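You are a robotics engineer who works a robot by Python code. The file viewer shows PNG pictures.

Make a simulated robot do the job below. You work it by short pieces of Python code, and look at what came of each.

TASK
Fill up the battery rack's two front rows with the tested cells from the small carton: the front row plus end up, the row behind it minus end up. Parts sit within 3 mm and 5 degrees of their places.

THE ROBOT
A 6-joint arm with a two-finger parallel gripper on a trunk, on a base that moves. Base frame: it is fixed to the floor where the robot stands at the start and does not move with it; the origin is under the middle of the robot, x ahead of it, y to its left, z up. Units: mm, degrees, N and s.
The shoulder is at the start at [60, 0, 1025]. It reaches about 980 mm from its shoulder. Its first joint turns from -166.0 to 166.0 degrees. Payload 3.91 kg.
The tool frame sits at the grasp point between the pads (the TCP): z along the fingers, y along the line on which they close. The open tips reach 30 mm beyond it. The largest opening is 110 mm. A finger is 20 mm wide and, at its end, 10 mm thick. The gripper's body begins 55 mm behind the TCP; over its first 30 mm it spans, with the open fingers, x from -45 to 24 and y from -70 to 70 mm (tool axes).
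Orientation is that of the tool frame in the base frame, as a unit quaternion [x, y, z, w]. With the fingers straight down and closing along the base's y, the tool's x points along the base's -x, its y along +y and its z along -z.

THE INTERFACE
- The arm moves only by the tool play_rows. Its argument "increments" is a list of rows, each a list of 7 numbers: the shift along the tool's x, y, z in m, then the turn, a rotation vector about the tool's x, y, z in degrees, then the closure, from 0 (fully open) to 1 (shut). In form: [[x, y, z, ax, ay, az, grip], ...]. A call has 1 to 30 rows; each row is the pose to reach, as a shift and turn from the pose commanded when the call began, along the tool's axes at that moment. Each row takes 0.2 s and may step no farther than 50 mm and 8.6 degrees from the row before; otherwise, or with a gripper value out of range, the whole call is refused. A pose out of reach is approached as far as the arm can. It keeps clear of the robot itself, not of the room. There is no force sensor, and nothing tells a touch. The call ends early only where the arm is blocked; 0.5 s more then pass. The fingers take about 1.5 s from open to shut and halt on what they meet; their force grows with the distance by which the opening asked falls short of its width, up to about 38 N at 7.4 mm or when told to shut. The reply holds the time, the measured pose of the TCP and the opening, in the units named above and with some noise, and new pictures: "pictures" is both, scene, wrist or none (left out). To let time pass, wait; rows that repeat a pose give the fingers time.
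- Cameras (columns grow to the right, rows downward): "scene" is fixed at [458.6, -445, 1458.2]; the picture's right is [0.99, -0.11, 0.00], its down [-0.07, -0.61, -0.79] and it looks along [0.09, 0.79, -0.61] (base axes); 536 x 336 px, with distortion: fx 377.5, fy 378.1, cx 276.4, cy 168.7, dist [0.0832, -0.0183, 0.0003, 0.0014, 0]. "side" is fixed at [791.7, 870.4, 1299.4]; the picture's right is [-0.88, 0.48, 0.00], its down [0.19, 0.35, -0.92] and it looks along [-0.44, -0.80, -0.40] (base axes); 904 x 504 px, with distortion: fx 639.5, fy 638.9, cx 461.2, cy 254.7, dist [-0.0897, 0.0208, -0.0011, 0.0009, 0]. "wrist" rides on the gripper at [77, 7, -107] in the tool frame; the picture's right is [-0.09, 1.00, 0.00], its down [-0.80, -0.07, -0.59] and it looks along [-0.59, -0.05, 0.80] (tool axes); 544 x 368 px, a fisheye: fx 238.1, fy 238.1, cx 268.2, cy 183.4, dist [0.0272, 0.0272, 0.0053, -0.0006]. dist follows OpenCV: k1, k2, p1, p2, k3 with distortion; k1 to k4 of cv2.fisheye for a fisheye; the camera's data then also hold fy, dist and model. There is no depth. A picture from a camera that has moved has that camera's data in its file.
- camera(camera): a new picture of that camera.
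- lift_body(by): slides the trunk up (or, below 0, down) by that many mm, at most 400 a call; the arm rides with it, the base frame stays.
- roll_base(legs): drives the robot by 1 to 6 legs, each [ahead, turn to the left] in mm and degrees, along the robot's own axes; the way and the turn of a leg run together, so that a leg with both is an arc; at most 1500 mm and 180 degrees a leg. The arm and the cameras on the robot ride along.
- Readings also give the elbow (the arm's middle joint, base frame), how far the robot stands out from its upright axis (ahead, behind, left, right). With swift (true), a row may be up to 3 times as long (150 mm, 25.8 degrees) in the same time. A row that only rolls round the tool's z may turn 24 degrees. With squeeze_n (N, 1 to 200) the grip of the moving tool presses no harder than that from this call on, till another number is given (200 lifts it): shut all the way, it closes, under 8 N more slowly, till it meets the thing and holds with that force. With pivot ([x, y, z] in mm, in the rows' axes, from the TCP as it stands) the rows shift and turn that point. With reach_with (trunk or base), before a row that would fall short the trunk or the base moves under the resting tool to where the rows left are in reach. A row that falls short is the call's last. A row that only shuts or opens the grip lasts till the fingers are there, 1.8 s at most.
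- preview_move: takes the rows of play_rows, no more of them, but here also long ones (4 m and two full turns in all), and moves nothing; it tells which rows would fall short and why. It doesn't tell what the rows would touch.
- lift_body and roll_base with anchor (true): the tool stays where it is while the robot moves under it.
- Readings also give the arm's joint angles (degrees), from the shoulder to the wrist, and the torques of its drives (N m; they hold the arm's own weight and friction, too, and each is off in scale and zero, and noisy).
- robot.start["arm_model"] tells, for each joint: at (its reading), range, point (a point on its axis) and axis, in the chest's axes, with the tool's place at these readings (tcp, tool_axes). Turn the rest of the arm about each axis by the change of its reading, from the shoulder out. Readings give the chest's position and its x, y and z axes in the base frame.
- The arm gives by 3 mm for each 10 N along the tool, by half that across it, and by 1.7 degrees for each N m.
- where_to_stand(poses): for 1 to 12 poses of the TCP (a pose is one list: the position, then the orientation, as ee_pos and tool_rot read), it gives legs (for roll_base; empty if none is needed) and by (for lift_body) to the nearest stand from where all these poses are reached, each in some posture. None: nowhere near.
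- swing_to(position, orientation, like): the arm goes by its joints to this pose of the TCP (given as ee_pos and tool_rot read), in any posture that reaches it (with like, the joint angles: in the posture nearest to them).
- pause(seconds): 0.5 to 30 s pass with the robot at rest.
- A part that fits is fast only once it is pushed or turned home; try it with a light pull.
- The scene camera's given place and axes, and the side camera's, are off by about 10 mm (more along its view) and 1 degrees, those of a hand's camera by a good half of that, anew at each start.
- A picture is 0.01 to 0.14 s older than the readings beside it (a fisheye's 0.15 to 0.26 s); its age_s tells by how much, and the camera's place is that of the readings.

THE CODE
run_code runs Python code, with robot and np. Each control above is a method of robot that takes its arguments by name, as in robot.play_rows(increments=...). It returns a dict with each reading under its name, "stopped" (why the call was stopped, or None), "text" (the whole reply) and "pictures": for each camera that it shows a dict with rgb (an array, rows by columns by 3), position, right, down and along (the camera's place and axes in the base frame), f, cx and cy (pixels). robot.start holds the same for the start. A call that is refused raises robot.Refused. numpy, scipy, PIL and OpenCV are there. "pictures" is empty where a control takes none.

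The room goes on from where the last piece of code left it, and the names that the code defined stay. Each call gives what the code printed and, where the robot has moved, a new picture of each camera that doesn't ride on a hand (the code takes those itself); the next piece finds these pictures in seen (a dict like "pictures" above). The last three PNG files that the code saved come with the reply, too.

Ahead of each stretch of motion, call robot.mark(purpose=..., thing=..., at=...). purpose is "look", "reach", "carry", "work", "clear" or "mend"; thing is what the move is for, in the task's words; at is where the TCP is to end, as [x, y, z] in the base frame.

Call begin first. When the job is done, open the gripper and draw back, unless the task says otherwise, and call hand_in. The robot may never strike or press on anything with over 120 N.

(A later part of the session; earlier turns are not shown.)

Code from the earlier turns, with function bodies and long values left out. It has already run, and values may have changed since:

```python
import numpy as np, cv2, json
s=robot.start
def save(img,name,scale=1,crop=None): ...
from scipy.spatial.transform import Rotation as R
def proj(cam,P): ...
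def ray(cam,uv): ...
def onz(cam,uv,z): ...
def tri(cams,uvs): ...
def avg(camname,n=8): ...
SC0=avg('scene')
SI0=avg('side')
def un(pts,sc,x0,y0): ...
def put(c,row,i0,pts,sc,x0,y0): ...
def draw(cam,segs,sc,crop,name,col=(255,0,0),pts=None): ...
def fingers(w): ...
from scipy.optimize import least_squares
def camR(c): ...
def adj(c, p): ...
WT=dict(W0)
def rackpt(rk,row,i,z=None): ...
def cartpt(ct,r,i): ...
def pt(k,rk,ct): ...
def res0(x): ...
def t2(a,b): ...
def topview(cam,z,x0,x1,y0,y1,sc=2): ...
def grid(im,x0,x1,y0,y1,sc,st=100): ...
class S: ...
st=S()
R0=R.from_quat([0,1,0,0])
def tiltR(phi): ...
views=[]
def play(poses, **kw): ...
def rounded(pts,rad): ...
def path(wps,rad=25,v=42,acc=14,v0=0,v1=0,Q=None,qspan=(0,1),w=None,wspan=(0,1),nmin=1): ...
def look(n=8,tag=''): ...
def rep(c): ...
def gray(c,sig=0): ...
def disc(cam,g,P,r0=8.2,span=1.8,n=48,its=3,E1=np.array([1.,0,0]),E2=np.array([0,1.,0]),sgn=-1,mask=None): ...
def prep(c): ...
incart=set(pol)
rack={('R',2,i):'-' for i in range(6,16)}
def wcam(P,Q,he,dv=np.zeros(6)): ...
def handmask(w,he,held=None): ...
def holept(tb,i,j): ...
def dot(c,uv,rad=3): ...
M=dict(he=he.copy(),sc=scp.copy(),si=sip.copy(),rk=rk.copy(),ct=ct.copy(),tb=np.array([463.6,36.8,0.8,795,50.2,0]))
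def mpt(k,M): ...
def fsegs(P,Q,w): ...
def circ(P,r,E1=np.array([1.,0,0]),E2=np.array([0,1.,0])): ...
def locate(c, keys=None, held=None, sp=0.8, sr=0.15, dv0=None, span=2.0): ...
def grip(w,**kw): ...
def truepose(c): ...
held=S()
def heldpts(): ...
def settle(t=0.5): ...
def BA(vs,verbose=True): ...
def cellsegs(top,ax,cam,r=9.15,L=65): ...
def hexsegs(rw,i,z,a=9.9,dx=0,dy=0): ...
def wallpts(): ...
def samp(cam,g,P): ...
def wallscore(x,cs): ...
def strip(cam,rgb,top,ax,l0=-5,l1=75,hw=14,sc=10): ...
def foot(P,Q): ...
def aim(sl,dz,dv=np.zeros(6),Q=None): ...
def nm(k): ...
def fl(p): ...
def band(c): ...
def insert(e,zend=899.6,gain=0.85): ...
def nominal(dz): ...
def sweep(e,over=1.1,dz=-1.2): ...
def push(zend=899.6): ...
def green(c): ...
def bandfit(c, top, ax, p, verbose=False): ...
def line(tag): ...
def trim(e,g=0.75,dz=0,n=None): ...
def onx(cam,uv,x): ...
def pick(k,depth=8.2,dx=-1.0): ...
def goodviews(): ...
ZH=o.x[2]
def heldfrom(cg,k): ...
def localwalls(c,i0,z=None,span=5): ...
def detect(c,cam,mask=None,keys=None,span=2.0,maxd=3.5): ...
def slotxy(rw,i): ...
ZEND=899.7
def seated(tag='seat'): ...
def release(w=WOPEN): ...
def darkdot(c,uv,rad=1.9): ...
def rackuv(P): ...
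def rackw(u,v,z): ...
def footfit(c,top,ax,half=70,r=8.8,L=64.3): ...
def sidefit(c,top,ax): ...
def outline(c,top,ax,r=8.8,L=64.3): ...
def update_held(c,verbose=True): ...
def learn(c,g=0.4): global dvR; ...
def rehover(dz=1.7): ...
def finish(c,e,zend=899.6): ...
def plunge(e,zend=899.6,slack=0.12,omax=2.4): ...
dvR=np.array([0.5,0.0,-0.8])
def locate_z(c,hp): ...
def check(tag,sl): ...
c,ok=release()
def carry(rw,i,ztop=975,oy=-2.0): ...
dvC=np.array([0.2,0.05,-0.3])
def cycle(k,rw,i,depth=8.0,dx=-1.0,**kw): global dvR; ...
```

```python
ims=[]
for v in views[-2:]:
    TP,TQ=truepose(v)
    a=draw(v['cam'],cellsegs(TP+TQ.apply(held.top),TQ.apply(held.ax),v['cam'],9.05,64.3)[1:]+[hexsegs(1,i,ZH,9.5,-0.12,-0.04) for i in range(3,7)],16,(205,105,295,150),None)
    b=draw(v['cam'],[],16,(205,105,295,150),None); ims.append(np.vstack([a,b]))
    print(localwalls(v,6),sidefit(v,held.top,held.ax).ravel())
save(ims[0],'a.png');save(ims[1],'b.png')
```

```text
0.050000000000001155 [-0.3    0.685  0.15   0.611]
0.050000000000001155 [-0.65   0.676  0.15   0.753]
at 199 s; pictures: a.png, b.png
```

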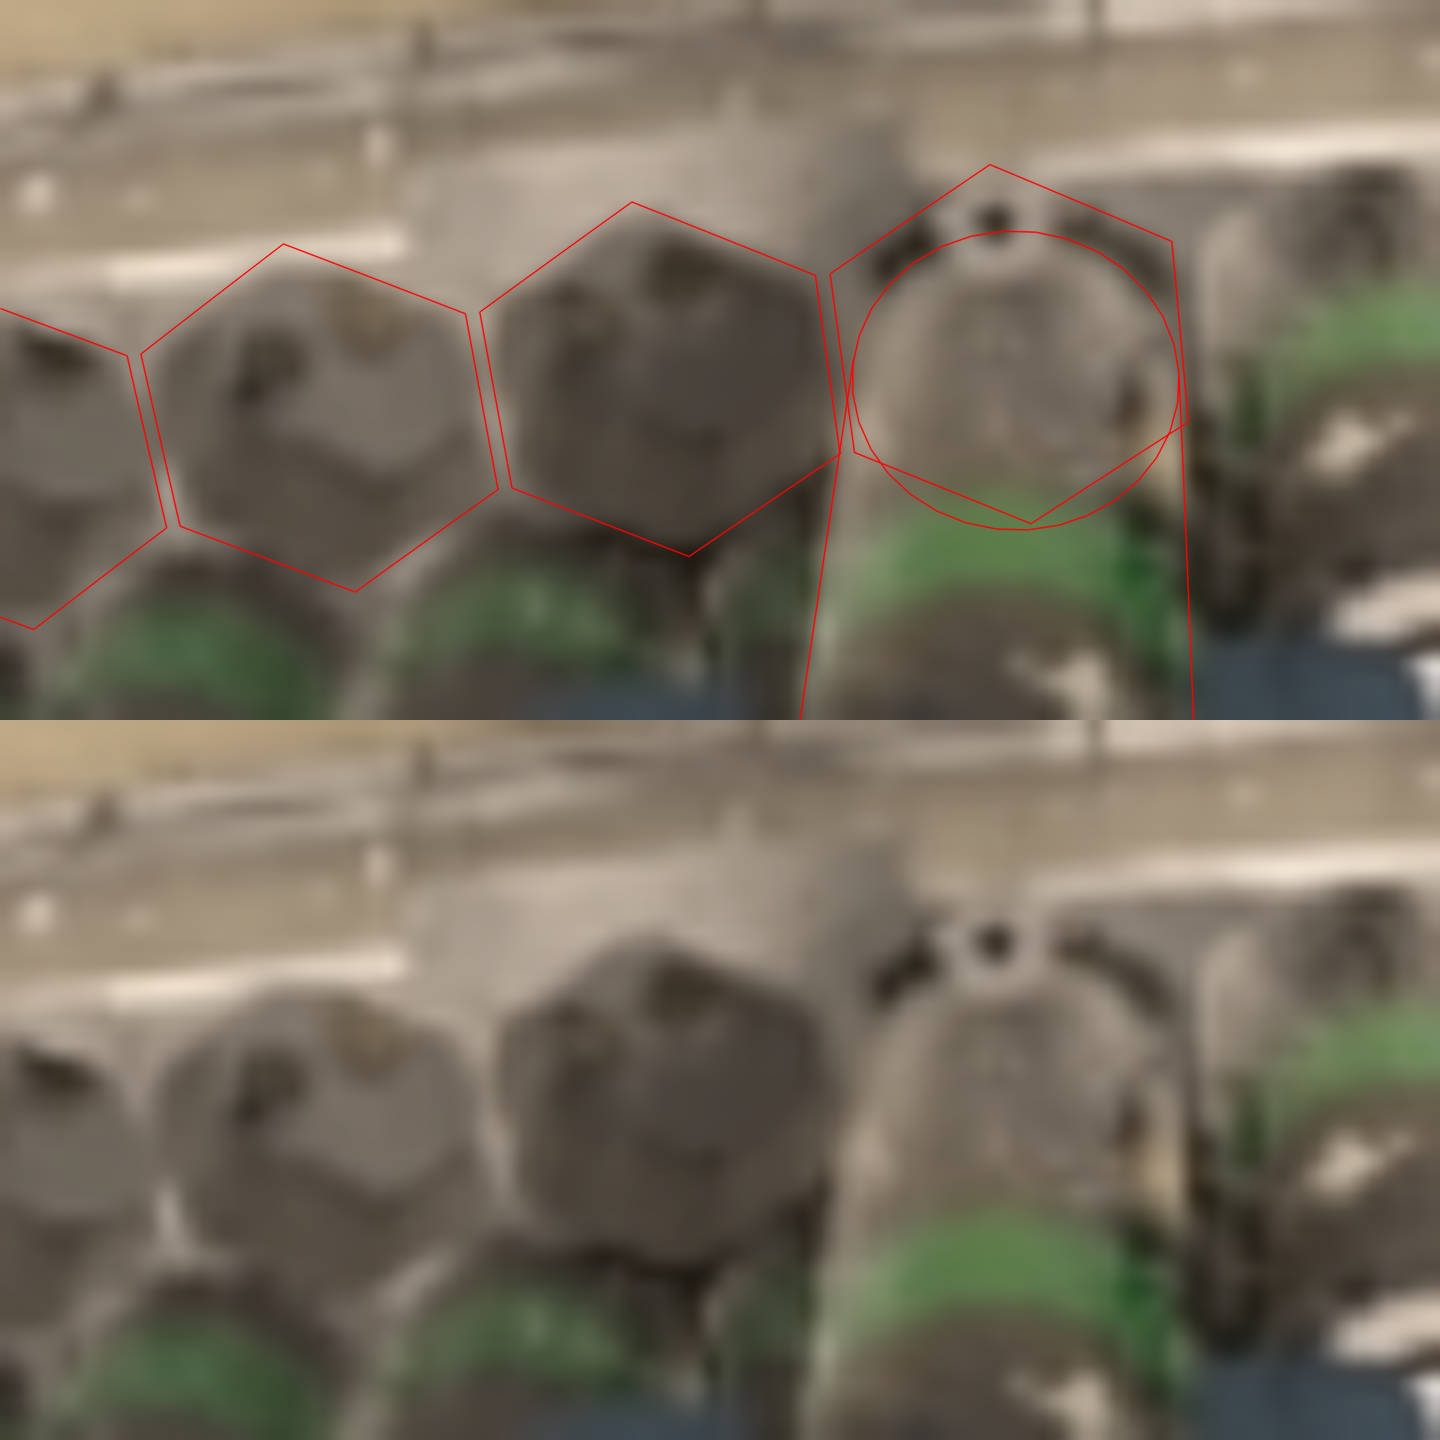

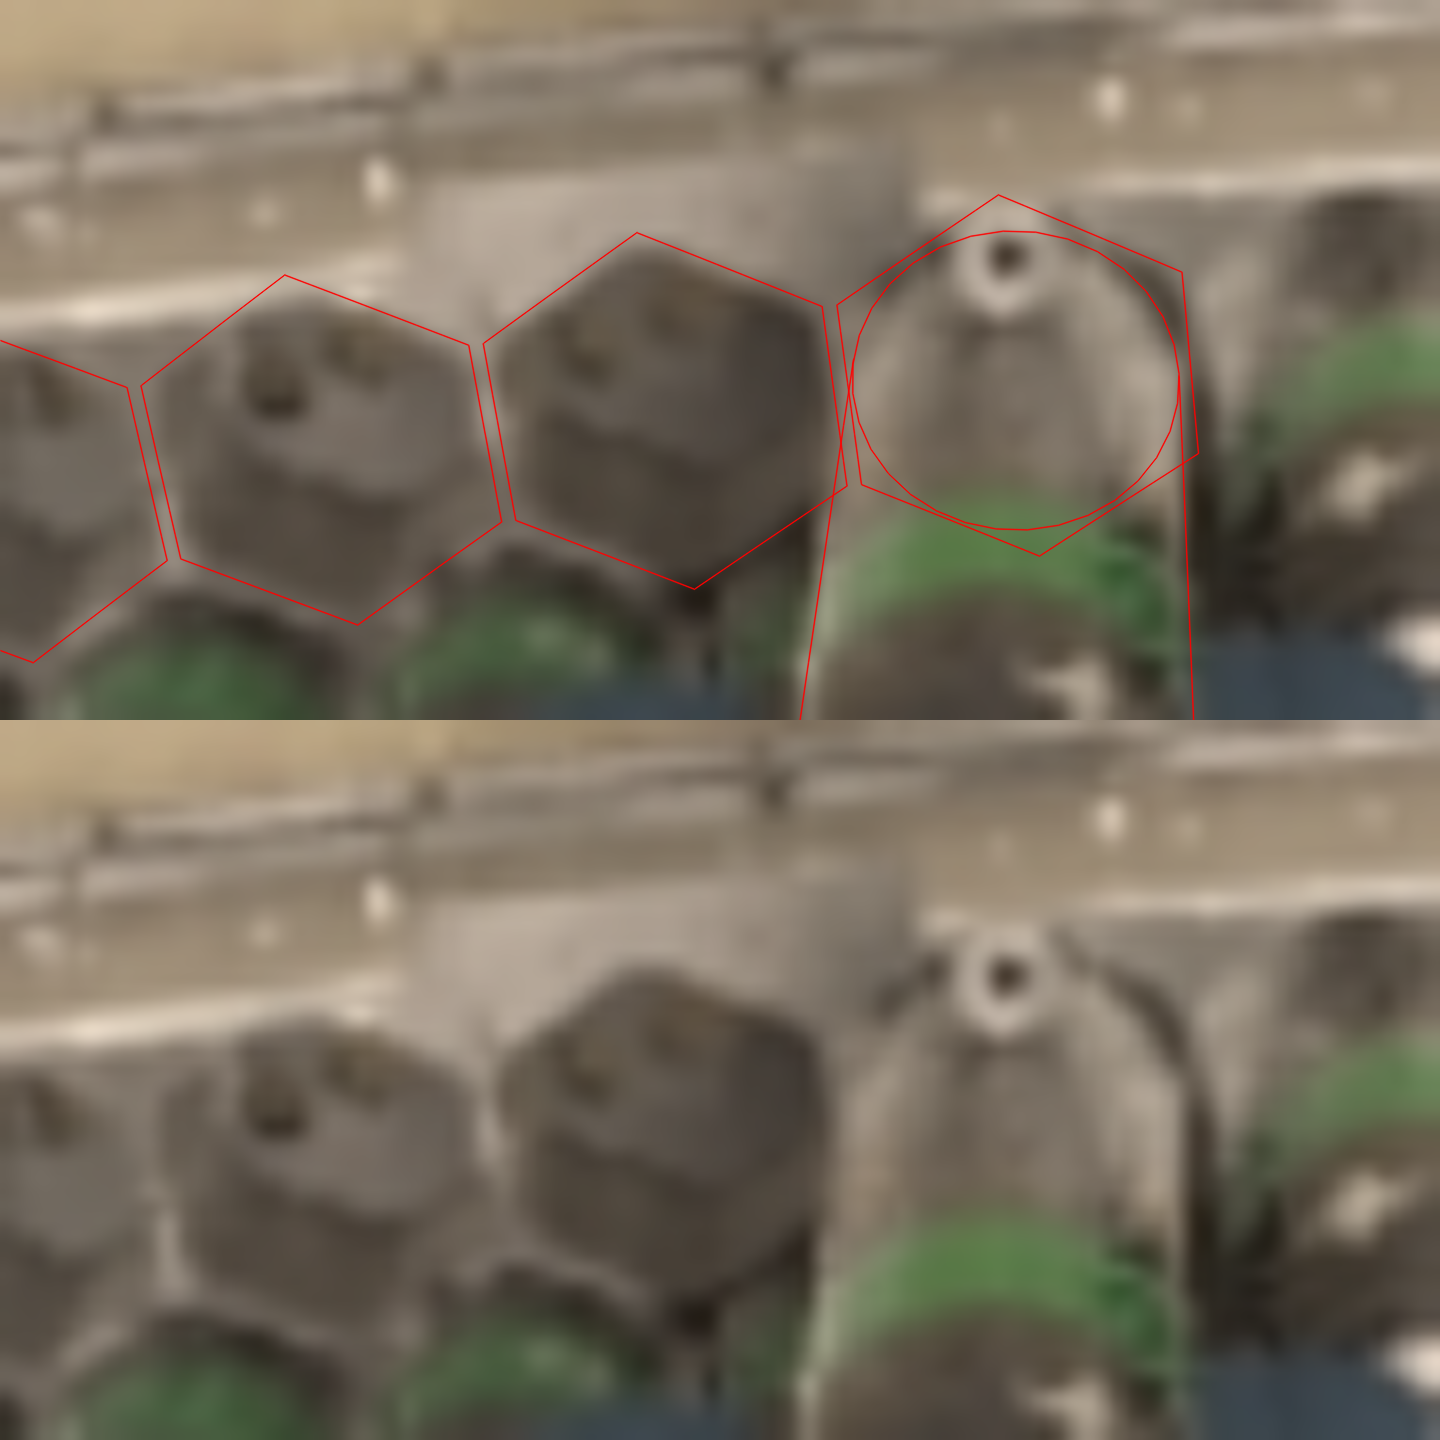

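```python
def slotxy(rw,i): return rackpt(M['rk'],rw,i,ZH)+[-0.08,0.08,0]
held.sl=slotxy(1,6); held.sa=0.012
robot.mark(purpose='mend',thing='tested cell resting on the rim of its hole',at=fl(nominal(1.5)))
c,e=rehover(1.5)
robot.mark(purpose='carry',thing='tested cell, plus end up, into its hole in the front row',at=fl([st.P[0],st.P[1],ZEND]))
print(finish(c,e,ZEND))
```

```text
hover1_6 dv [ 0.64 -0.1  -0.47  0.08  0.02  0.08] n 30 rms 0.17 ee-cmd [-0.  -0.8  0.2] w 17.3
  top shift [-0.04  0.04] foot-slot [ 0.2  -0.37  1.38] torq [1.44, -23.13, 0.35, -6.62, 0.01, -0.06, -0.1]
  top [0.01 0.02] band [-0.22  0.  ] sides [-0.9   0.67 -0.25  0.62] outline -0.76 (0.49) -> foot change -0.69 -0.64 slip 0.11
  e [ 1.14 -0.99  1.48]
  stroke h 1.98 D 3.58 lat [-1.81  1.58]
in1_6 dv [-0.27  0.88  1.07 -0.13 -0.12  0.06] n 29 rms 0.19 ee-cmd [ 1.2  0.5 -0.2] w 17.3
  top shift [-0.01 -0.  ] foot-slot [-0.77  0.48 -3.62] torq [2.09, -22.64, 0.27, -7.17, -0.2, 0.05, -0.09]
rel1_6 dv [ 0.43 -0.01 -0.47  0.16 -0.15  0.06] n 29 rms 0.18 ee-cmd [ 1.6  0.5 -0.3] w 26.3
  seated ('R', 1, 6) (array([-0.13, -0.05]), np.float64(7.63), np.float64(0.11))
True
at 202 s; pictures: scene, side, c_1_6.png
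```

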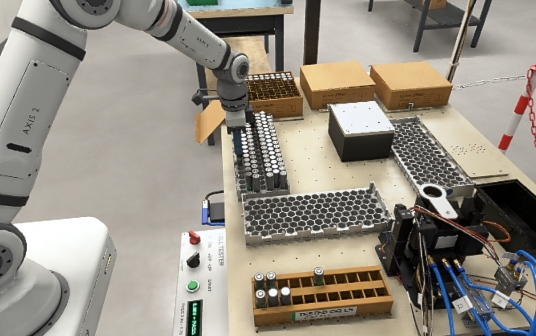

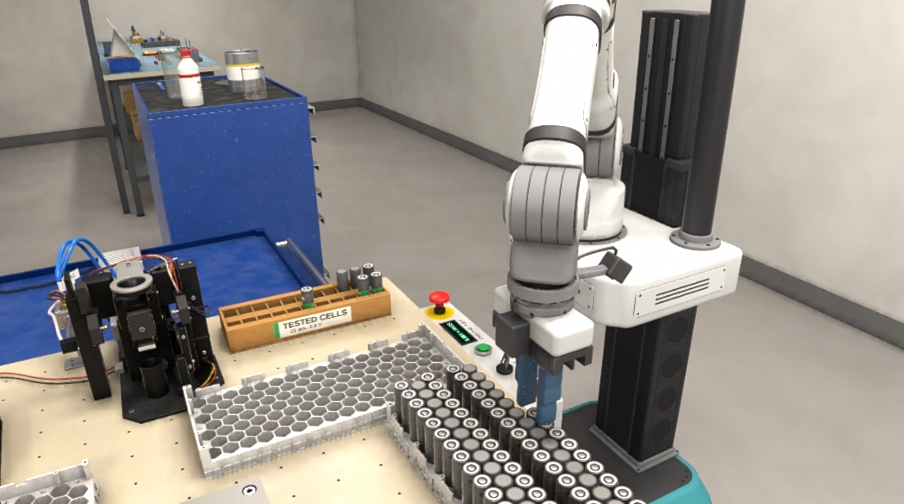

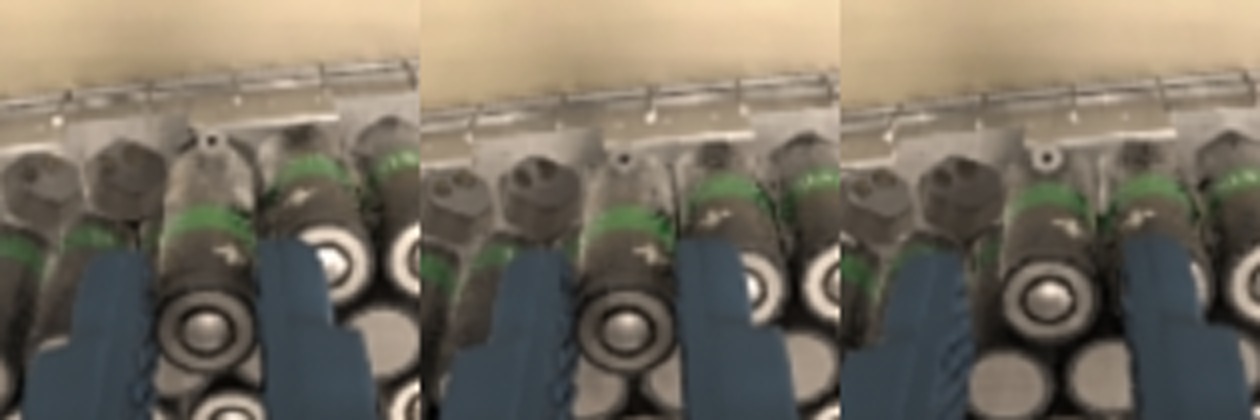

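```python
Mold={k:M[k].copy() for k in M}; ZHold=ZH
# shift the model so that the tips are at tool z=30 (they touched cell tops at TCP z 899)
shift_t=np.array([1.1,0,-2.2]); sw=R0.apply(shift_t); print(sw)
M['he'][:3]+=camR(WT).T@shift_t
M['rk'][[0,1,3]]+=sw; M['ct'][[0,1,3]]+=sw; M['tb'][[0,1,3]]+=sw; ZH+=sw[2]
M['sc'][:3]+=camR(SC0).T@sw; M['si'][:3]+=camR(SI0).T@sw
ZB=829.5+sw[2]
print(adj(WT,M['he'])['position'],M['rk'],M['tb'],ZH)
for v in views:
    if 'dv' in v: v['cam']=wcam(v['cmdP'],v['cmdR'],M['he'],v['dv']); v['cam']['rgb']=v['rgb']
am=s['arm_model']; JI=[0,1,3,4,5,6]; CH=np.array([-0.4,0.6,1024.8])
def fk(q):
    Rm=np.eye(3);tv=np.zeros(3);pts=[]
    for j,a in zip(JI,q):
        ax=np.array(am['axis'][j]);p=np.array(am['point'][j]); pts.append(Rm@p+tv+CH)
        Rj=R.from_rotvec(ax/np.linalg.norm(ax)*np.radians(a-am['at'][j])).as_matrix(); tv=Rm@(p-Rj@p)+tv; Rm=Rm@Rj
    return Rm@np.array(am['tcp'])+tv+CH,R.from_matrix(Rm@np.array(am['tool_axes']).T),pts
def ik(P,Q,q0):
    f=lambda q:np.r_[fk(q)[0]-P,200*(fk(q)[1]*Q.inv()).as_rotvec(),0.003*(q-q0)]
    return least_squares(f,q0).x
def qnow(): return np.array(st.r['joint angles'])[JI]
print(qnow(),fk(qnow())[0],st.P)
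def ori(phi,yaw=0): return R.from_euler('z',yaw,degrees=True)*tiltR(phi)
def yawat(P): return np.degrees(np.arctan2(P[1]-0.4,P[0]-59.4))
def tcp(T,Q): return np.array(T,float)-Q.apply([0,0,30.])
ZT=M['tb'][3]
q=qnow()
for name,T,phi,yw in (('pick',mpt(('B',2),M)-[0,0,12],52,None),('mid',[520,40,900],10,None),('mid',[520,70,860],-20,None),('lay',[522,80,ZT+9],-38,None),('vert',[542,84,ZT+9],0,None),('regrip',[563,87,ZT+9],40,None),('mid',[500,250,940],-10,3),('place',slotxy(1,4)+[0,0,55],-50,1.1),('place',slotxy(1,1)+[0,0,45],-50,1.1)):
    Q=ori(phi,yawat(T) if yw is None else yw); q=ik(tcp(T,Q),Q,q); print(name,q.round(1),'wrist',fk(q)[2][4].round(0),'cam',(tcp(T,Q)+Q.apply([82,9,-112])).round(0))
sc0=adj(SC0,M['sc']); si0=adj(SI0,M['si'])
print('green',tri([sc0,si0],[un([(50,978)],4,180,40)[0],un([(682,45)],6,370,340)[0]]),'black',tri([sc0,si0],[un([(68,860)],4,180,40)[0],un([(822,78)],6,370,340)[0]]))
```

```text
[-1.1  0.   2.2]
[  81.637    9.465 -112.426] [459.217 296.905   1.136 868.787  19.822  17.072] [461.512  37.096   0.671 800.13   50.017   0.279] 820.0772312074674
[-46.4  37.1  94.5   0.   48.2  46.3] [455.406 416.094 898.822] [454.728 415.779 899.7  ]
pick [ 4.2 54.8 78.  -0.  99.2 -0. ] wrist [ 703.  -47. 1001.] cam [ 581.  -29. 1008.]
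mid [ -4.9  26.7 108.   -0.   55.2  -0. ] wrist [ 561.   43. 1131.] cam [ 463.   44. 1054.]
mid [ -8.6  20.3 130.9   0.    8.8  -0. ] wrist [ 441.   58. 1081.] cam [394.  60. 965.]
lay [ -9.8  29.6 141.6  -0.  -29.2   0. ] wrist [379.  55. 994.] cam [371.  63. 871.]
vert [ -9.8  34.3 112.7  -0.   33.   -0. ] wrist [ 542.   84. 1044.] cam [460.  79. 951.]
regrip [-9.8 58.  73.4 -0.  88.7 -0. ] wrist [712. 113. 989.] cam [590. 101. 971.]
mid [-31.8  19.4 112.3  -7.5  39.7  34.2] wrist [ 459.  248. 1171.] cam [ 394.  253. 1066.]
place [-59.6  31.6 123.6 -98.1  41.3 147.1] wrist [ 278.  373. 1026.] cam [296. 382. 904.]
place [ -55.    29.3  132.2 -110.    41.2  157.1] wrist [ 279.  313. 1016.] cam [297. 323. 894.]
green (array([330.792,  96.913, 740.015]), [np.float64(0.2287203113951228), np.float64(0.22872031139505344)]) black (array([334.666, 162.134, 763.241]), [np.float64(6.868189227420591), np.float64(6.868189227420619)])
at 202 s; pictures: none, as the robot has not moved
```

```python
st.phi,st.yaw=0.,0.
def tip(): return st.P+st.R.apply([0,0,30.])
def sstep(u,a,b,ramp=0.22):
    u=np.clip((u-a)/(b-a),0,1); k=1/(1-ramp)
    return np.where(u<ramp,k*u*u/(2*ramp),np.where(u>1-ramp,1-k*(1-u)**2/(2*ramp),k*(u-ramp/2)))
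def tpath(wps,phi,yaw,span=(0,1),rad=25,v=40,acc=12,w=None,wspan=(0,0.3),yspan=None,nmin=2):
    # path of the point between the fingertips; yaw is a number, or 'plane' to end in the arm's plane
    C=rounded([tip()]+list(wps),rad); sL=np.r_[0,np.cumsum(np.linalg.norm(np.diff(C,axis=0),axis=1))]; L=max(sL[-1],1e-6)
    ss=np.linspace(0,L,600); sm=(ss[1:]+ss[:-1])/2
    vv=np.minimum(v,np.minimum(np.sqrt(2*acc*sm),np.sqrt(2*acc*(L-sm)))); T=np.r_[0,np.cumsum(np.diff(ss)/vv)]
    n=max(nmin,int(np.ceil(T[-1]))); w=st.w if w is None else w; yspan=yspan or span
    while True:
        out=[];prev=(st.P,st.R);good=True
        for k in range(1,n+1):
            u=k/n; s_=np.interp(u*T[-1],T,ss); P=np.array([np.interp(s_,sL,C[:,j]) for j in range(3)])
            ph=st.phi+(phi-st.phi)*float(sstep(u,*span)); b=float(sstep(u,*yspan))
            yw=(st.yaw*(1-b)+yawat(P)*b) if yaw=='plane' else st.yaw+(yaw-st.yaw)*b
            Q=ori(ph,yw); X=tcp(P,Q); g=np.clip((u-wspan[0])/(wspan[1]-wspan[0]),0,1)
            if np.degrees((prev[1].inv()*Q).magnitude())>8.3 or np.linalg.norm(X-prev[0])>48: good=False;break
            out.append((X,Q,st.w+(w-st.w)*g,ph,yw)); prev=(X,Q)
        if good: return out
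        n+=1
def rows_of(ps): return [[float(v) for v in (*(st.R.inv().apply(np.array(p[0])-st.P)/1000),*np.degrees((st.R.inv()*p[1]).as_rotvec()),np.clip(1-p[2]/110,0,1))] for p in ps]
def show(ps):
    q=qnow()
    for p in ps:
        q=ik(p[0],p[1],q); print((p[0]+p[1].apply([0,0,30.])).round(0),round(p[3]),round(p[4],1),'q',q.round(0))
    if len(ps)<=30: print(robot.preview_move(increments=rows_of(ps))['text'])
def tplay(ps,**kw):
    r=play([p[:3] for p in ps],**kw); st.phi,st.yaw=ps[-1][3],ps[-1][4]; return r
def reach_tilted(k):
    Pc=mpt(k,M); Tg=Pc+[0,0,-12]; T0=tip()
    robot.mark(purpose='reach',thing='tested cell (minus end up) in the small carton, to turn it over',at=fl(tcp(Tg,ori(52))))
    return Pc,Tg,T0
Pc,Tg,T0=reach_tilted(('B',2))
ps=tpath([[T0[0],T0[1],905],[Tg[0],Tg[1],925],Pc+[0,0,18]],52,0,span=(0.15,0.9),rad=[25,35],w=25)
show(ps)
```

```text
[455. 416. 877.] 0 0.0 q [-46.  36.  94.   0.  49.  46.]
[455. 412. 895.] 0 0.0 q [-46.  35.  94.  -0.  51.  46.]
[459. 386. 906.] 0 0.0 q [-44.  32.  97.   0.  51.  44.]
[464. 348. 908.] 3 0.0 q [-40.  30. 100.   2.  52.  38.]
[470. 309. 910.] 7 0.0 q [-35.  30. 101.   5.  56.  32.]
[476. 270. 912.] 13 0.0 q [-30.  30. 100.   7.  61.  26.]
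[481. 231. 913.] 18 0.0 q [-25.  31.  99.   8.  66.  21.]
[487. 192. 915.] 24 0.0 q [-20.  33.  97.   8.  72.  16.]
[492. 153. 917.] 29 0.0 q [-16.  35.  95.   8.  79.  12.]
[498. 114. 918.] 35 0.0 q [-11.  38.  92.   6.  85.   9.]
[503.  75. 920.] 40 0.0 q [-7. 41. 88.  5. 91.  6.]
[509.  36. 922.] 46 0.0 q [-3. 44. 84.  2. 97.  3.]
[514.  -2. 924.] 50 0.0 q [  0.  47.  81.  -0. 102.  -0.]
[518. -28. 911.] 52 0.0 q [  3.  50.  78.  -2. 104.  -2.]
[519. -33. 893.] 52 0.0 q [  3.  51.  78.  -2. 102.  -2.]
[519. -33. 886.] 52 0.0 q [  3.  52.  78.  -2. 102.  -2.]
every row is in reach
at 202 s; pictures: scene, side
```

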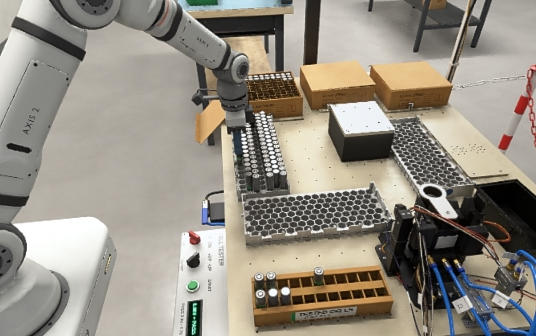

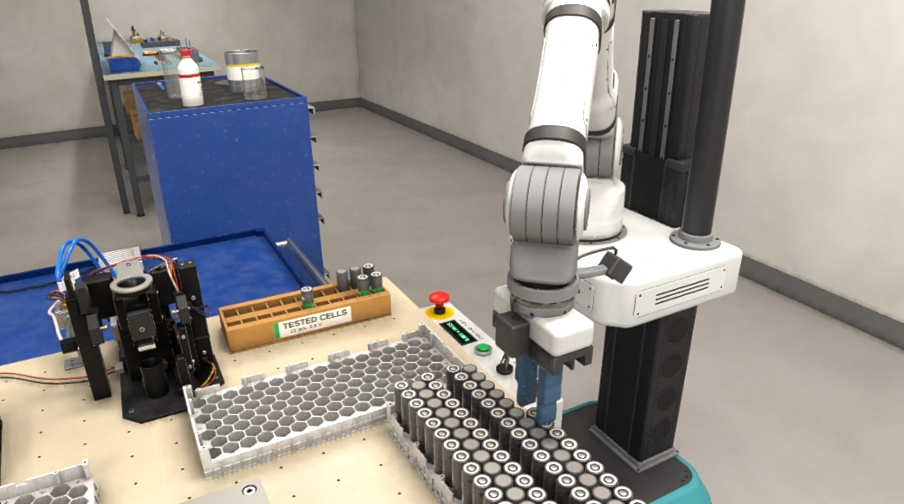

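```python
tplay(ps); settle(); print(st.r['joint angles'],st.r['ee_pos'],st.P)
HOLES=[('H',i,j) for i in range(6) for j in (-2,0,1)]+[('H',i,j) for i in range(3,6) for j in range(6,12)]+[('H',i,12) for i in range(0,3)]
c=look(tag='tiltB2'); cam=locate(c,sp=2,span=2.5)
draw(cam,[circ(mpt(k,M),9.05) for k in incart],3,(0,0,544,368),'a.png',pts=[o[0] for o in c['obs'].values()]);
SIn=avg('side',4); save(SIn['rgb'],'b.png',4,(100,150,420,360))
```

```text
[2.9, 52.0, 0.0, 78.4, -2.4, 101.5, -2.3] [541.9, -32.3, 905.2] [542.437 -33.165 904.691]
tiltB2 dv [-0.5   0.93 -0.56 -0.21 -0.   -0.06] n 7 rms 0.13 ee-cmd [-0.5  0.9  0.5] w 26.3
at 206 s; pictures: scene, side, a.png, b.png
```

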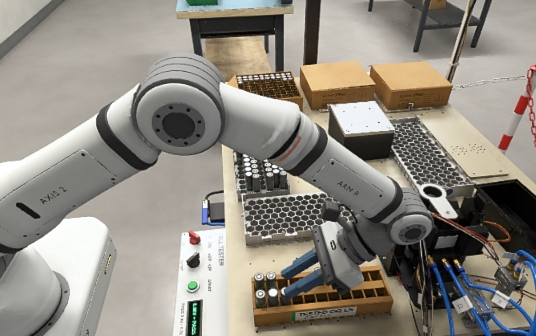

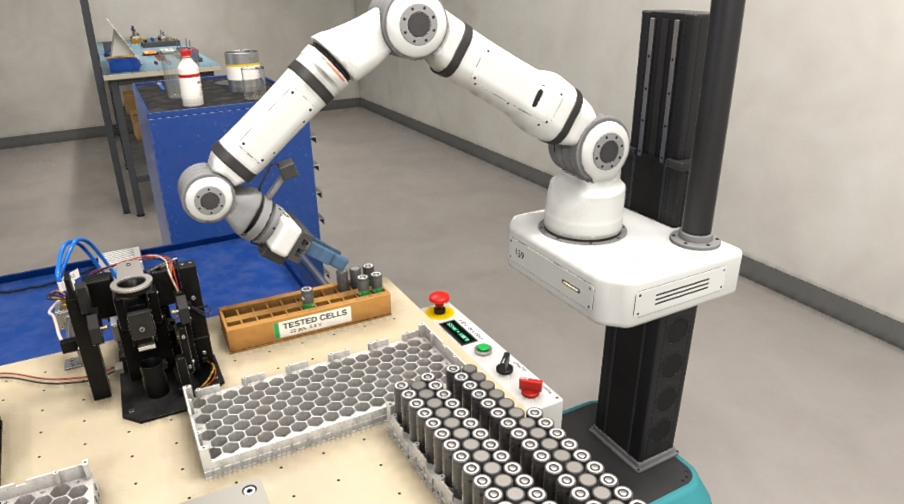

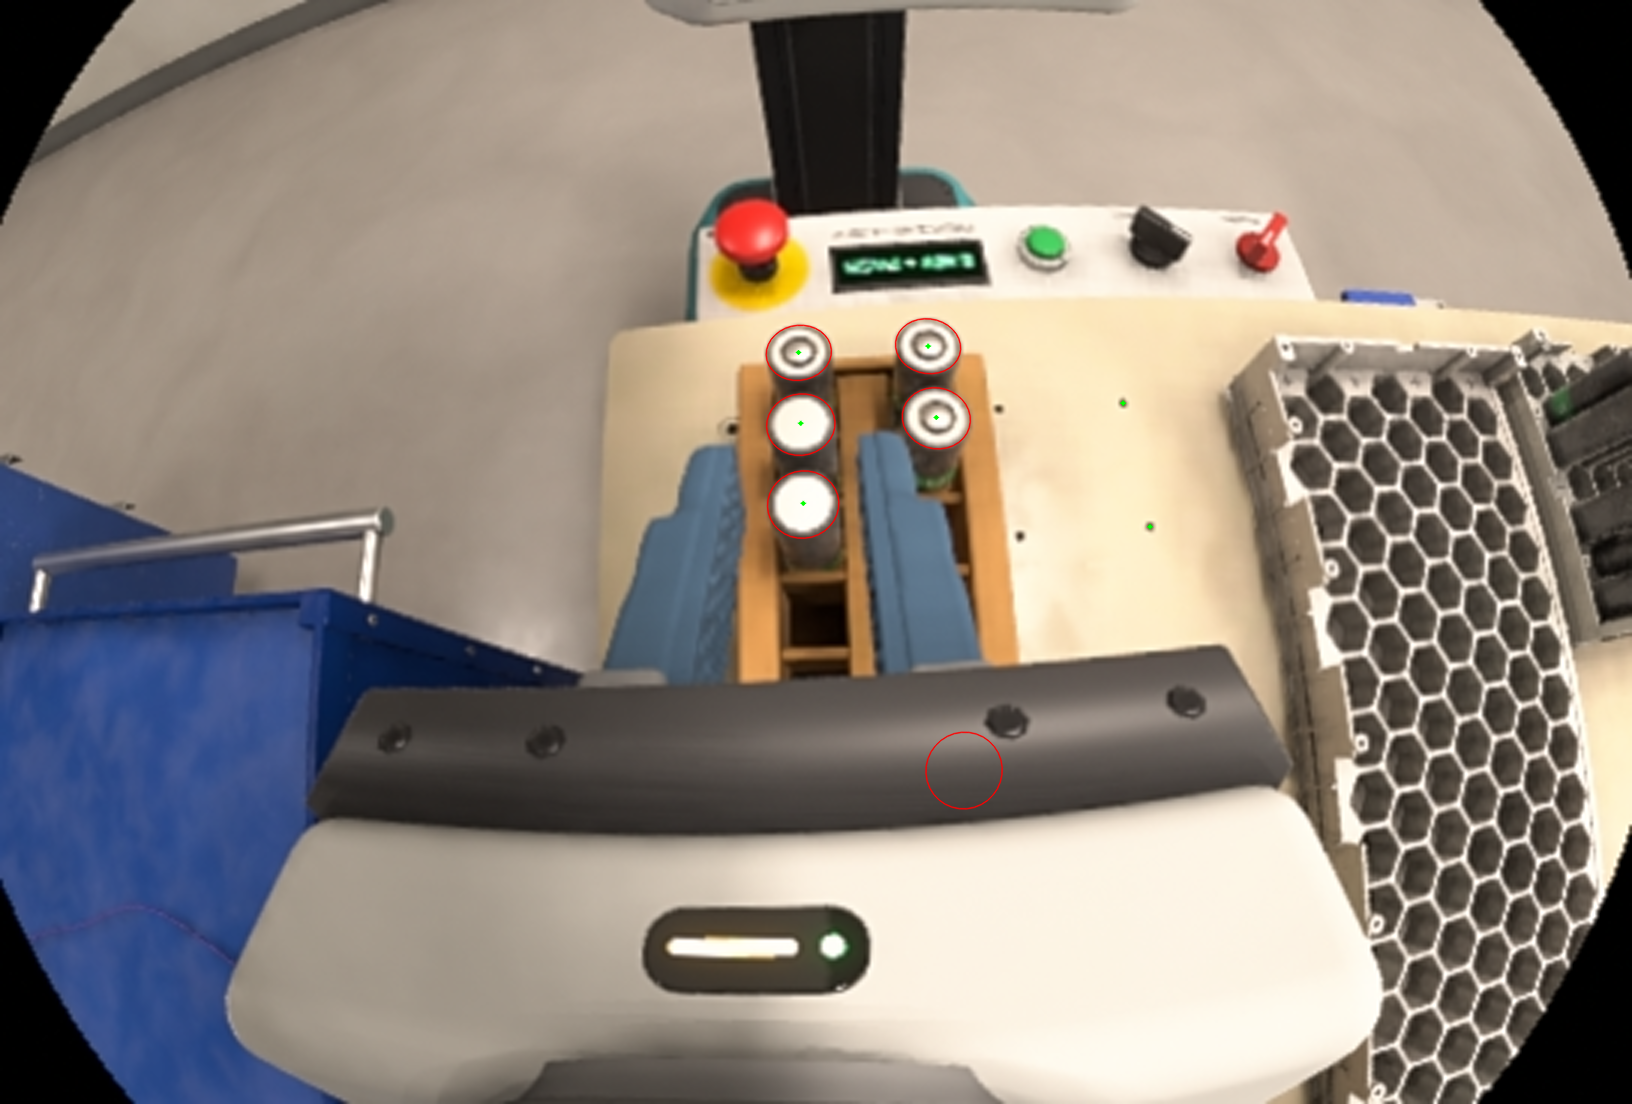

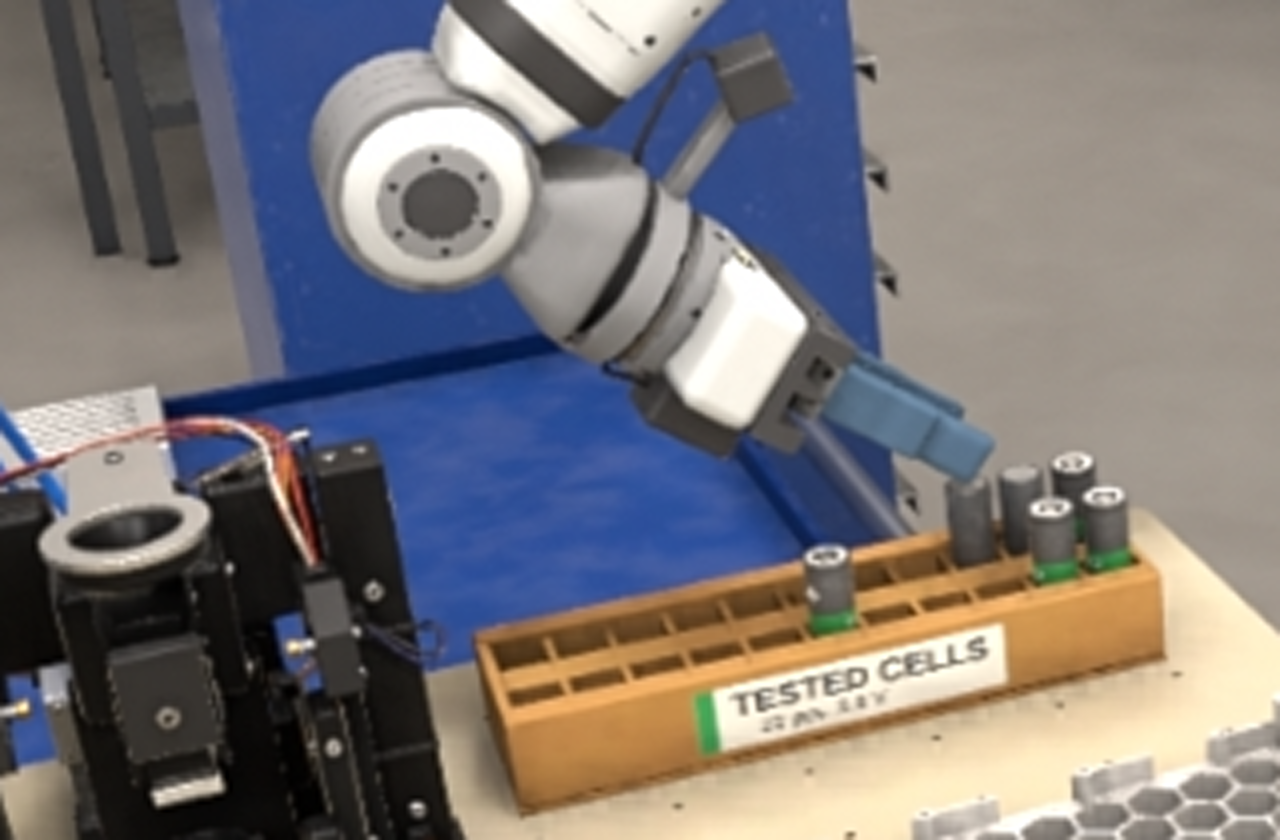

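```python
def grab_tilted(k,ps):
    Pc=mpt(k,M); l=ps[-1]; tplay(ps+[(l[0],l[1],9,l[3],l[4])]); incart.discard(k)
    c=look(tag='tgrip%s%d'%k); cam=locate(c,sp=0.8,sr=0.1); d=disc(cam,prep(c),Pc,r0=7.4); TP,TQ=truepose(c); sh=d[0]-Pc
    held.top=TQ.inv().apply(d[0]-TP); ax=np.array([0,-0.7*sh[1]/65,-1.]); held.ax=TQ.inv().apply(ax/np.linalg.norm(ax)); held.pol='-'
    print('  top moved',sh[:2].round(2),'held',held.top.round(2),held.ax.round(4),'tip-top',(TP+TQ.apply([0,0,30.])-d[0]).round(2)); return c
c=grab_tilted(('B',2),tpath([Tg+[0.2,-0.3,0.3]],52,0,v=14,acc=9)); save(c['rgb'],'a.png',5,(130,60,420,240))
SIn=avg('side',4); save(SIn['rgb'],'b.png',8,(250,210,400,320))
```

```text
tgripB2 dv [ 0.15  1.19 -1.29 -0.14 -0.05 -0.04] n 6 rms 0.13 ee-cmd [ 1.6  0.5 -1. ] w 16.5
  top moved [-0.2   0.06] held [10.59 -0.83 22.43] [-0.787  0.002  0.616] tip-top [  0.57   0.8  -13.01]
at 208 s; pictures: scene, side, a.png, b.png
```

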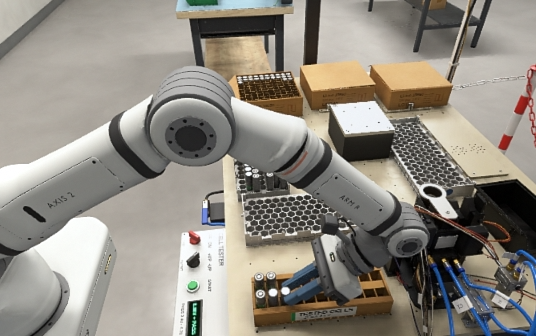

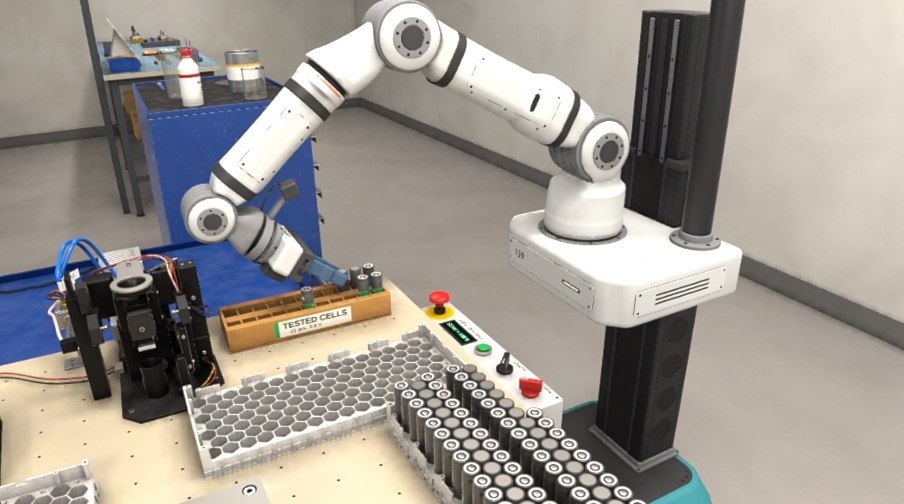

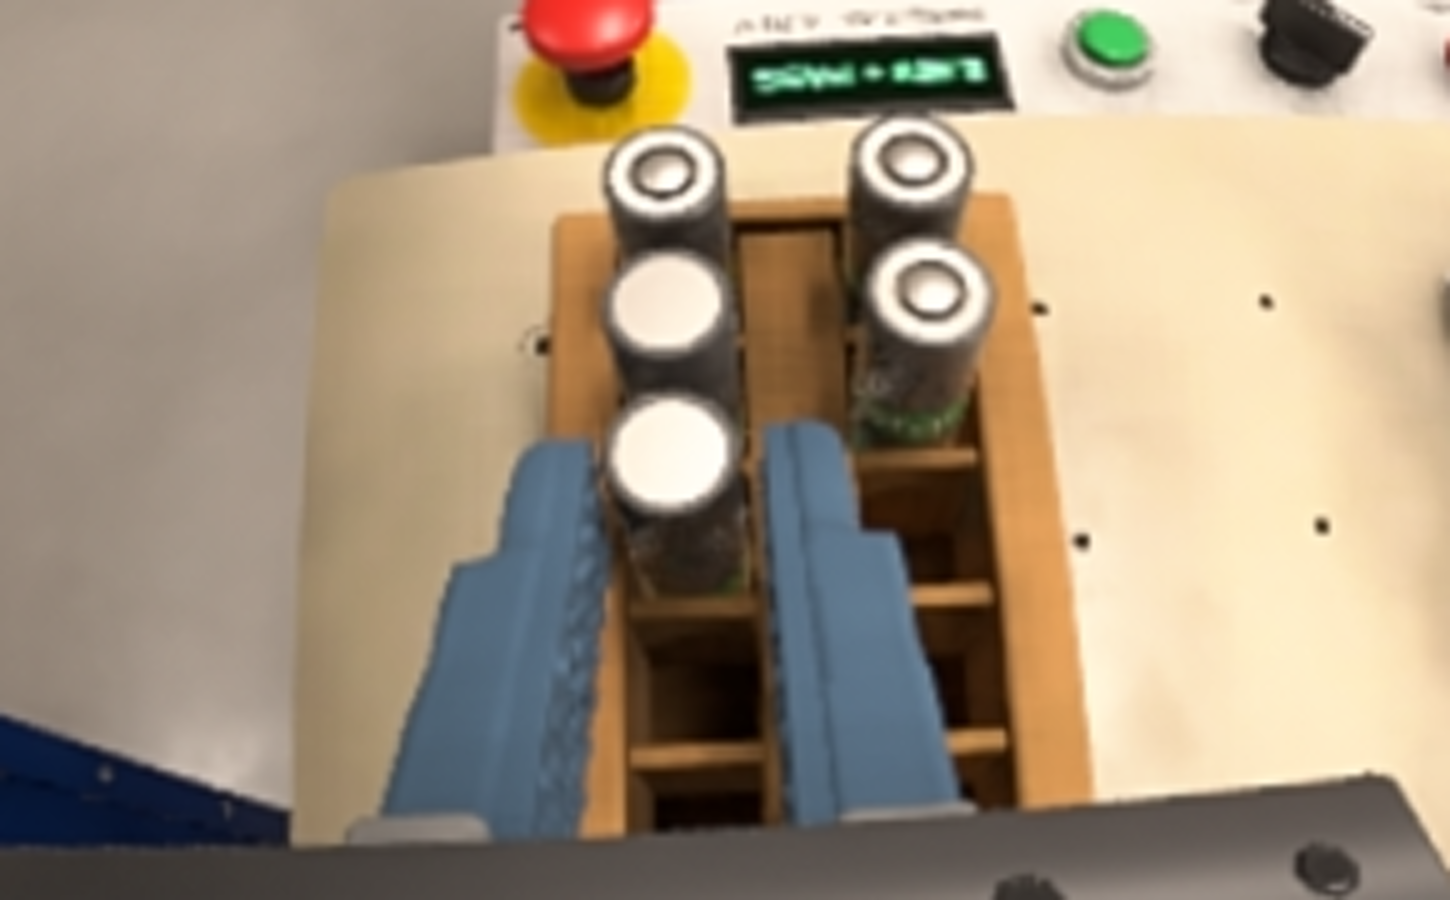

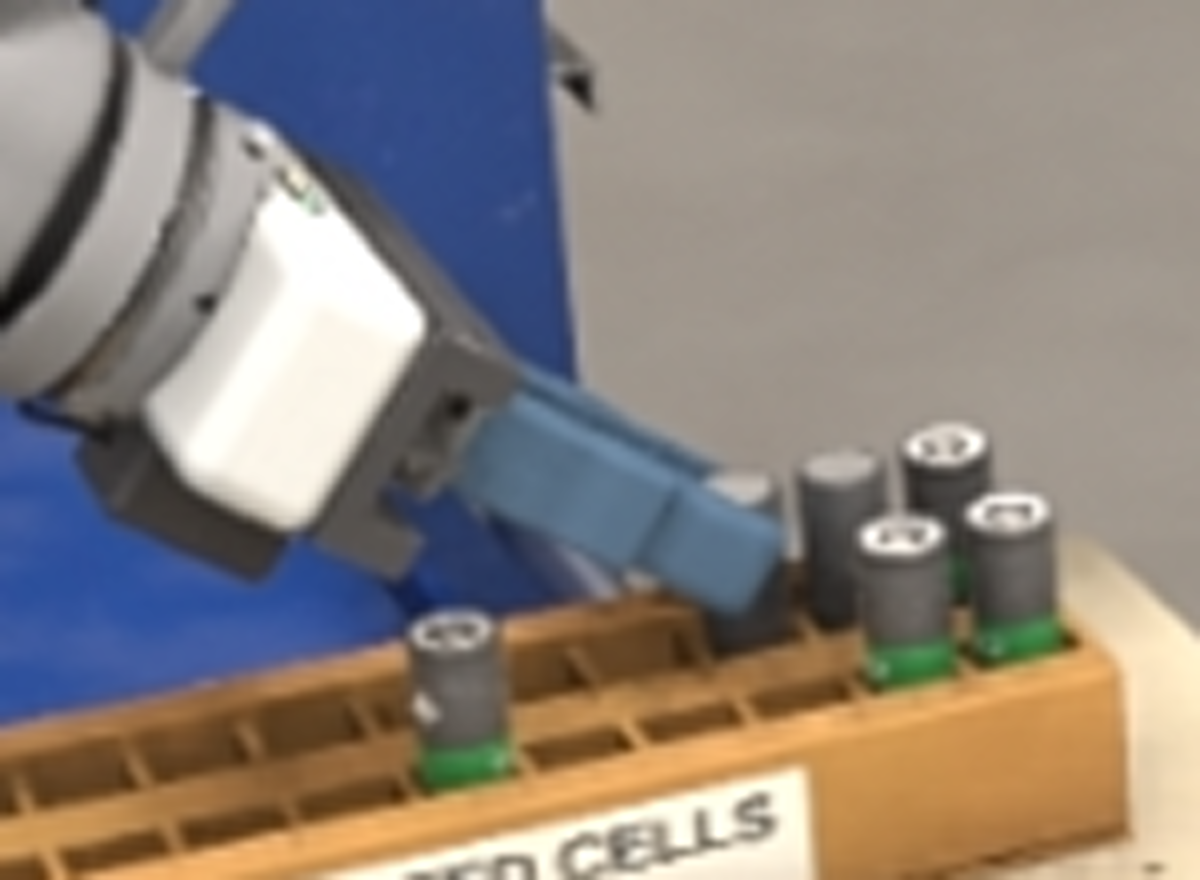

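```python
import inspect
print(st.P,st.R.as_quat(),st.w,st.phi,st.yaw); print(st.r['text'])
print(M); print(dvR,dvC); print(rack.keys()); print(incart)
```

```text
[542.637 -33.465 874.991] [ 0.     0.899  0.    -0.438] 9 52.0 0.0
clock: 207.8
ee_pos: [544.2, -33.0, 874.0]
tool_rot: [0.0, 0.899, 0.001, -0.438]
gripper_width: 16.5
joint angles: [2.9, 54.9, 0.0, 78.0, -2.3, 99.1, -2.2]
joint torques: [1.18, -25.71, 0.28, -5.5, -0.01, 0.89, -0.09]
elbow: [406.6, -14.8, 1224.2]
joints allow a turn about the tool's z of: [170.0, -170.0]
trunk travel left (down, up): [-450.0, 160.0]
robot x, y, heading: [-2.0, -1.6, 0.0]
stands out: [761.0, 260.0, 263.0, 263.0]
chest position: [0.1, 0.9, 1025.0]
chest axes: [[1.0, 0.0, -0.0002], [0.0, 1.0, 0.0], [0.0002, 0.0, 1.0]]
{'he': array([ 2.049, -0.663, -7.237,  0.427, -0.312, -0.318]), 'sc': array([-1.697, -9.623, 13.251, -0.592,  0.445,  1.024]), 'si': array([-1.968,  0.572, -0.773,  0.024,  0.035,  0.228]), 'rk': array([459.217, 296.905,   1.136, 868.787,  19.822,  17.072]), 'ct': array([474.497,   3.509,  -1.037, 867.942,  22.478,  35.866]), 'tb': array([461.512,  37.096,   0.671, 800.13 ,  50.017,   0.279]), 'fg': array([ 9.369,  0.952,  0.   , -0.   ,  0.   , -0.   ])}
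[ 0.682  0.197 -0.396] [ 0.2   0.05 -0.3 ]
dict_keys([('R', 2, 6), ('R', 2, 7), ('R', 2, 8), ('R', 2, 9), ('R', 2, 10), ('R', 2, 11), ('R', 2, 12), ('R', 2, 13), ('R', 2, 14), ('R', 2, 15), ('R', 3, 0), ('R', 3, 1), ('R', 3, 2), ('R', 3, 3), ('R', 3, 4), ('R', 3, 5), ('R', 3, 6), ('R', 3, 7), ('R', 3, 8), ('R', 3, 9), ('R', 3, 10), ('R', 3, 11), ('R', 3, 12), ('R', 3, 13), ('R', 3, 14), ('R', 3, 15), ('R', 4, 15), ('R', 5, 0), ('R', 5, 1), ('R', 5, 2), ('R', 5, 3), ('R', 5, 4), ('R', 5, 5), ('R', 5, 6), ('R', 5, 7), ('R', 5, 8), ('R', 5, 9), ('R', 5, 10), ('R', 5, 11), ('R', 5, 12), ('R', 5, 13), ('R', 5, 14), ('R', 5, 15), ('R', 6, 0), ('R', 6, 1), ('R', 6, 2), ('R', 6, 3), ('R', 6, 4), ('R', 6, 5), ('R', 6, 6), ('R', 6, 7), ('R', 6, 8), ('R', 6, 9), ('R', 6, 10), ('R', 6, 11), ('R', 6, 12), ('R', 6, 13), ('R', 6, 14), ('R', 6, 15), ('R', 7, 0), ('R', 7, 1), ('R', 7, 2), ('R', 7, 3), ('R', 7, 4), ('R', 7, 5), ('R', 7, 6), ('R', 7, 7), ('R', 7, 8), ('R', 7, 9), ('R', 7, 10), ('R', 7, 11), ('R', 7, 12), ('R', 7, 13), ('R', 7, 14), ('R', 2, 5), ('R', 2, 4), ('R', 2, 3), ('R', 2, 2), ('R', 2, 1), ('R', 2, 0), ('R', 1, 15), ('R', 1, 14), ('R', 1, 13), ('R', 1, 12), ('R', 1, 11), ('R', 1, 10), ('R', 1, 9), ('R', 1, 8), ('R', 1, 7), ('R', 1, 6)])
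{('B', 1), ('A', 1), ('B', 0), ('A', 5), ('A', 0)}
at 208 s; pictures: none, as the robot has not moved
```

```python
sc_=avg('scene',6); si_=avg('side',6); wr_=avg('wrist',6)
save(sc_['rgb'],'sc.png',2); save(si_['rgb'],'si.png',1.6); save(wr_['rgb'],'wr.png',2)
```

```text
at 208 s; pictures: sc.png, si.png, wr.png
```

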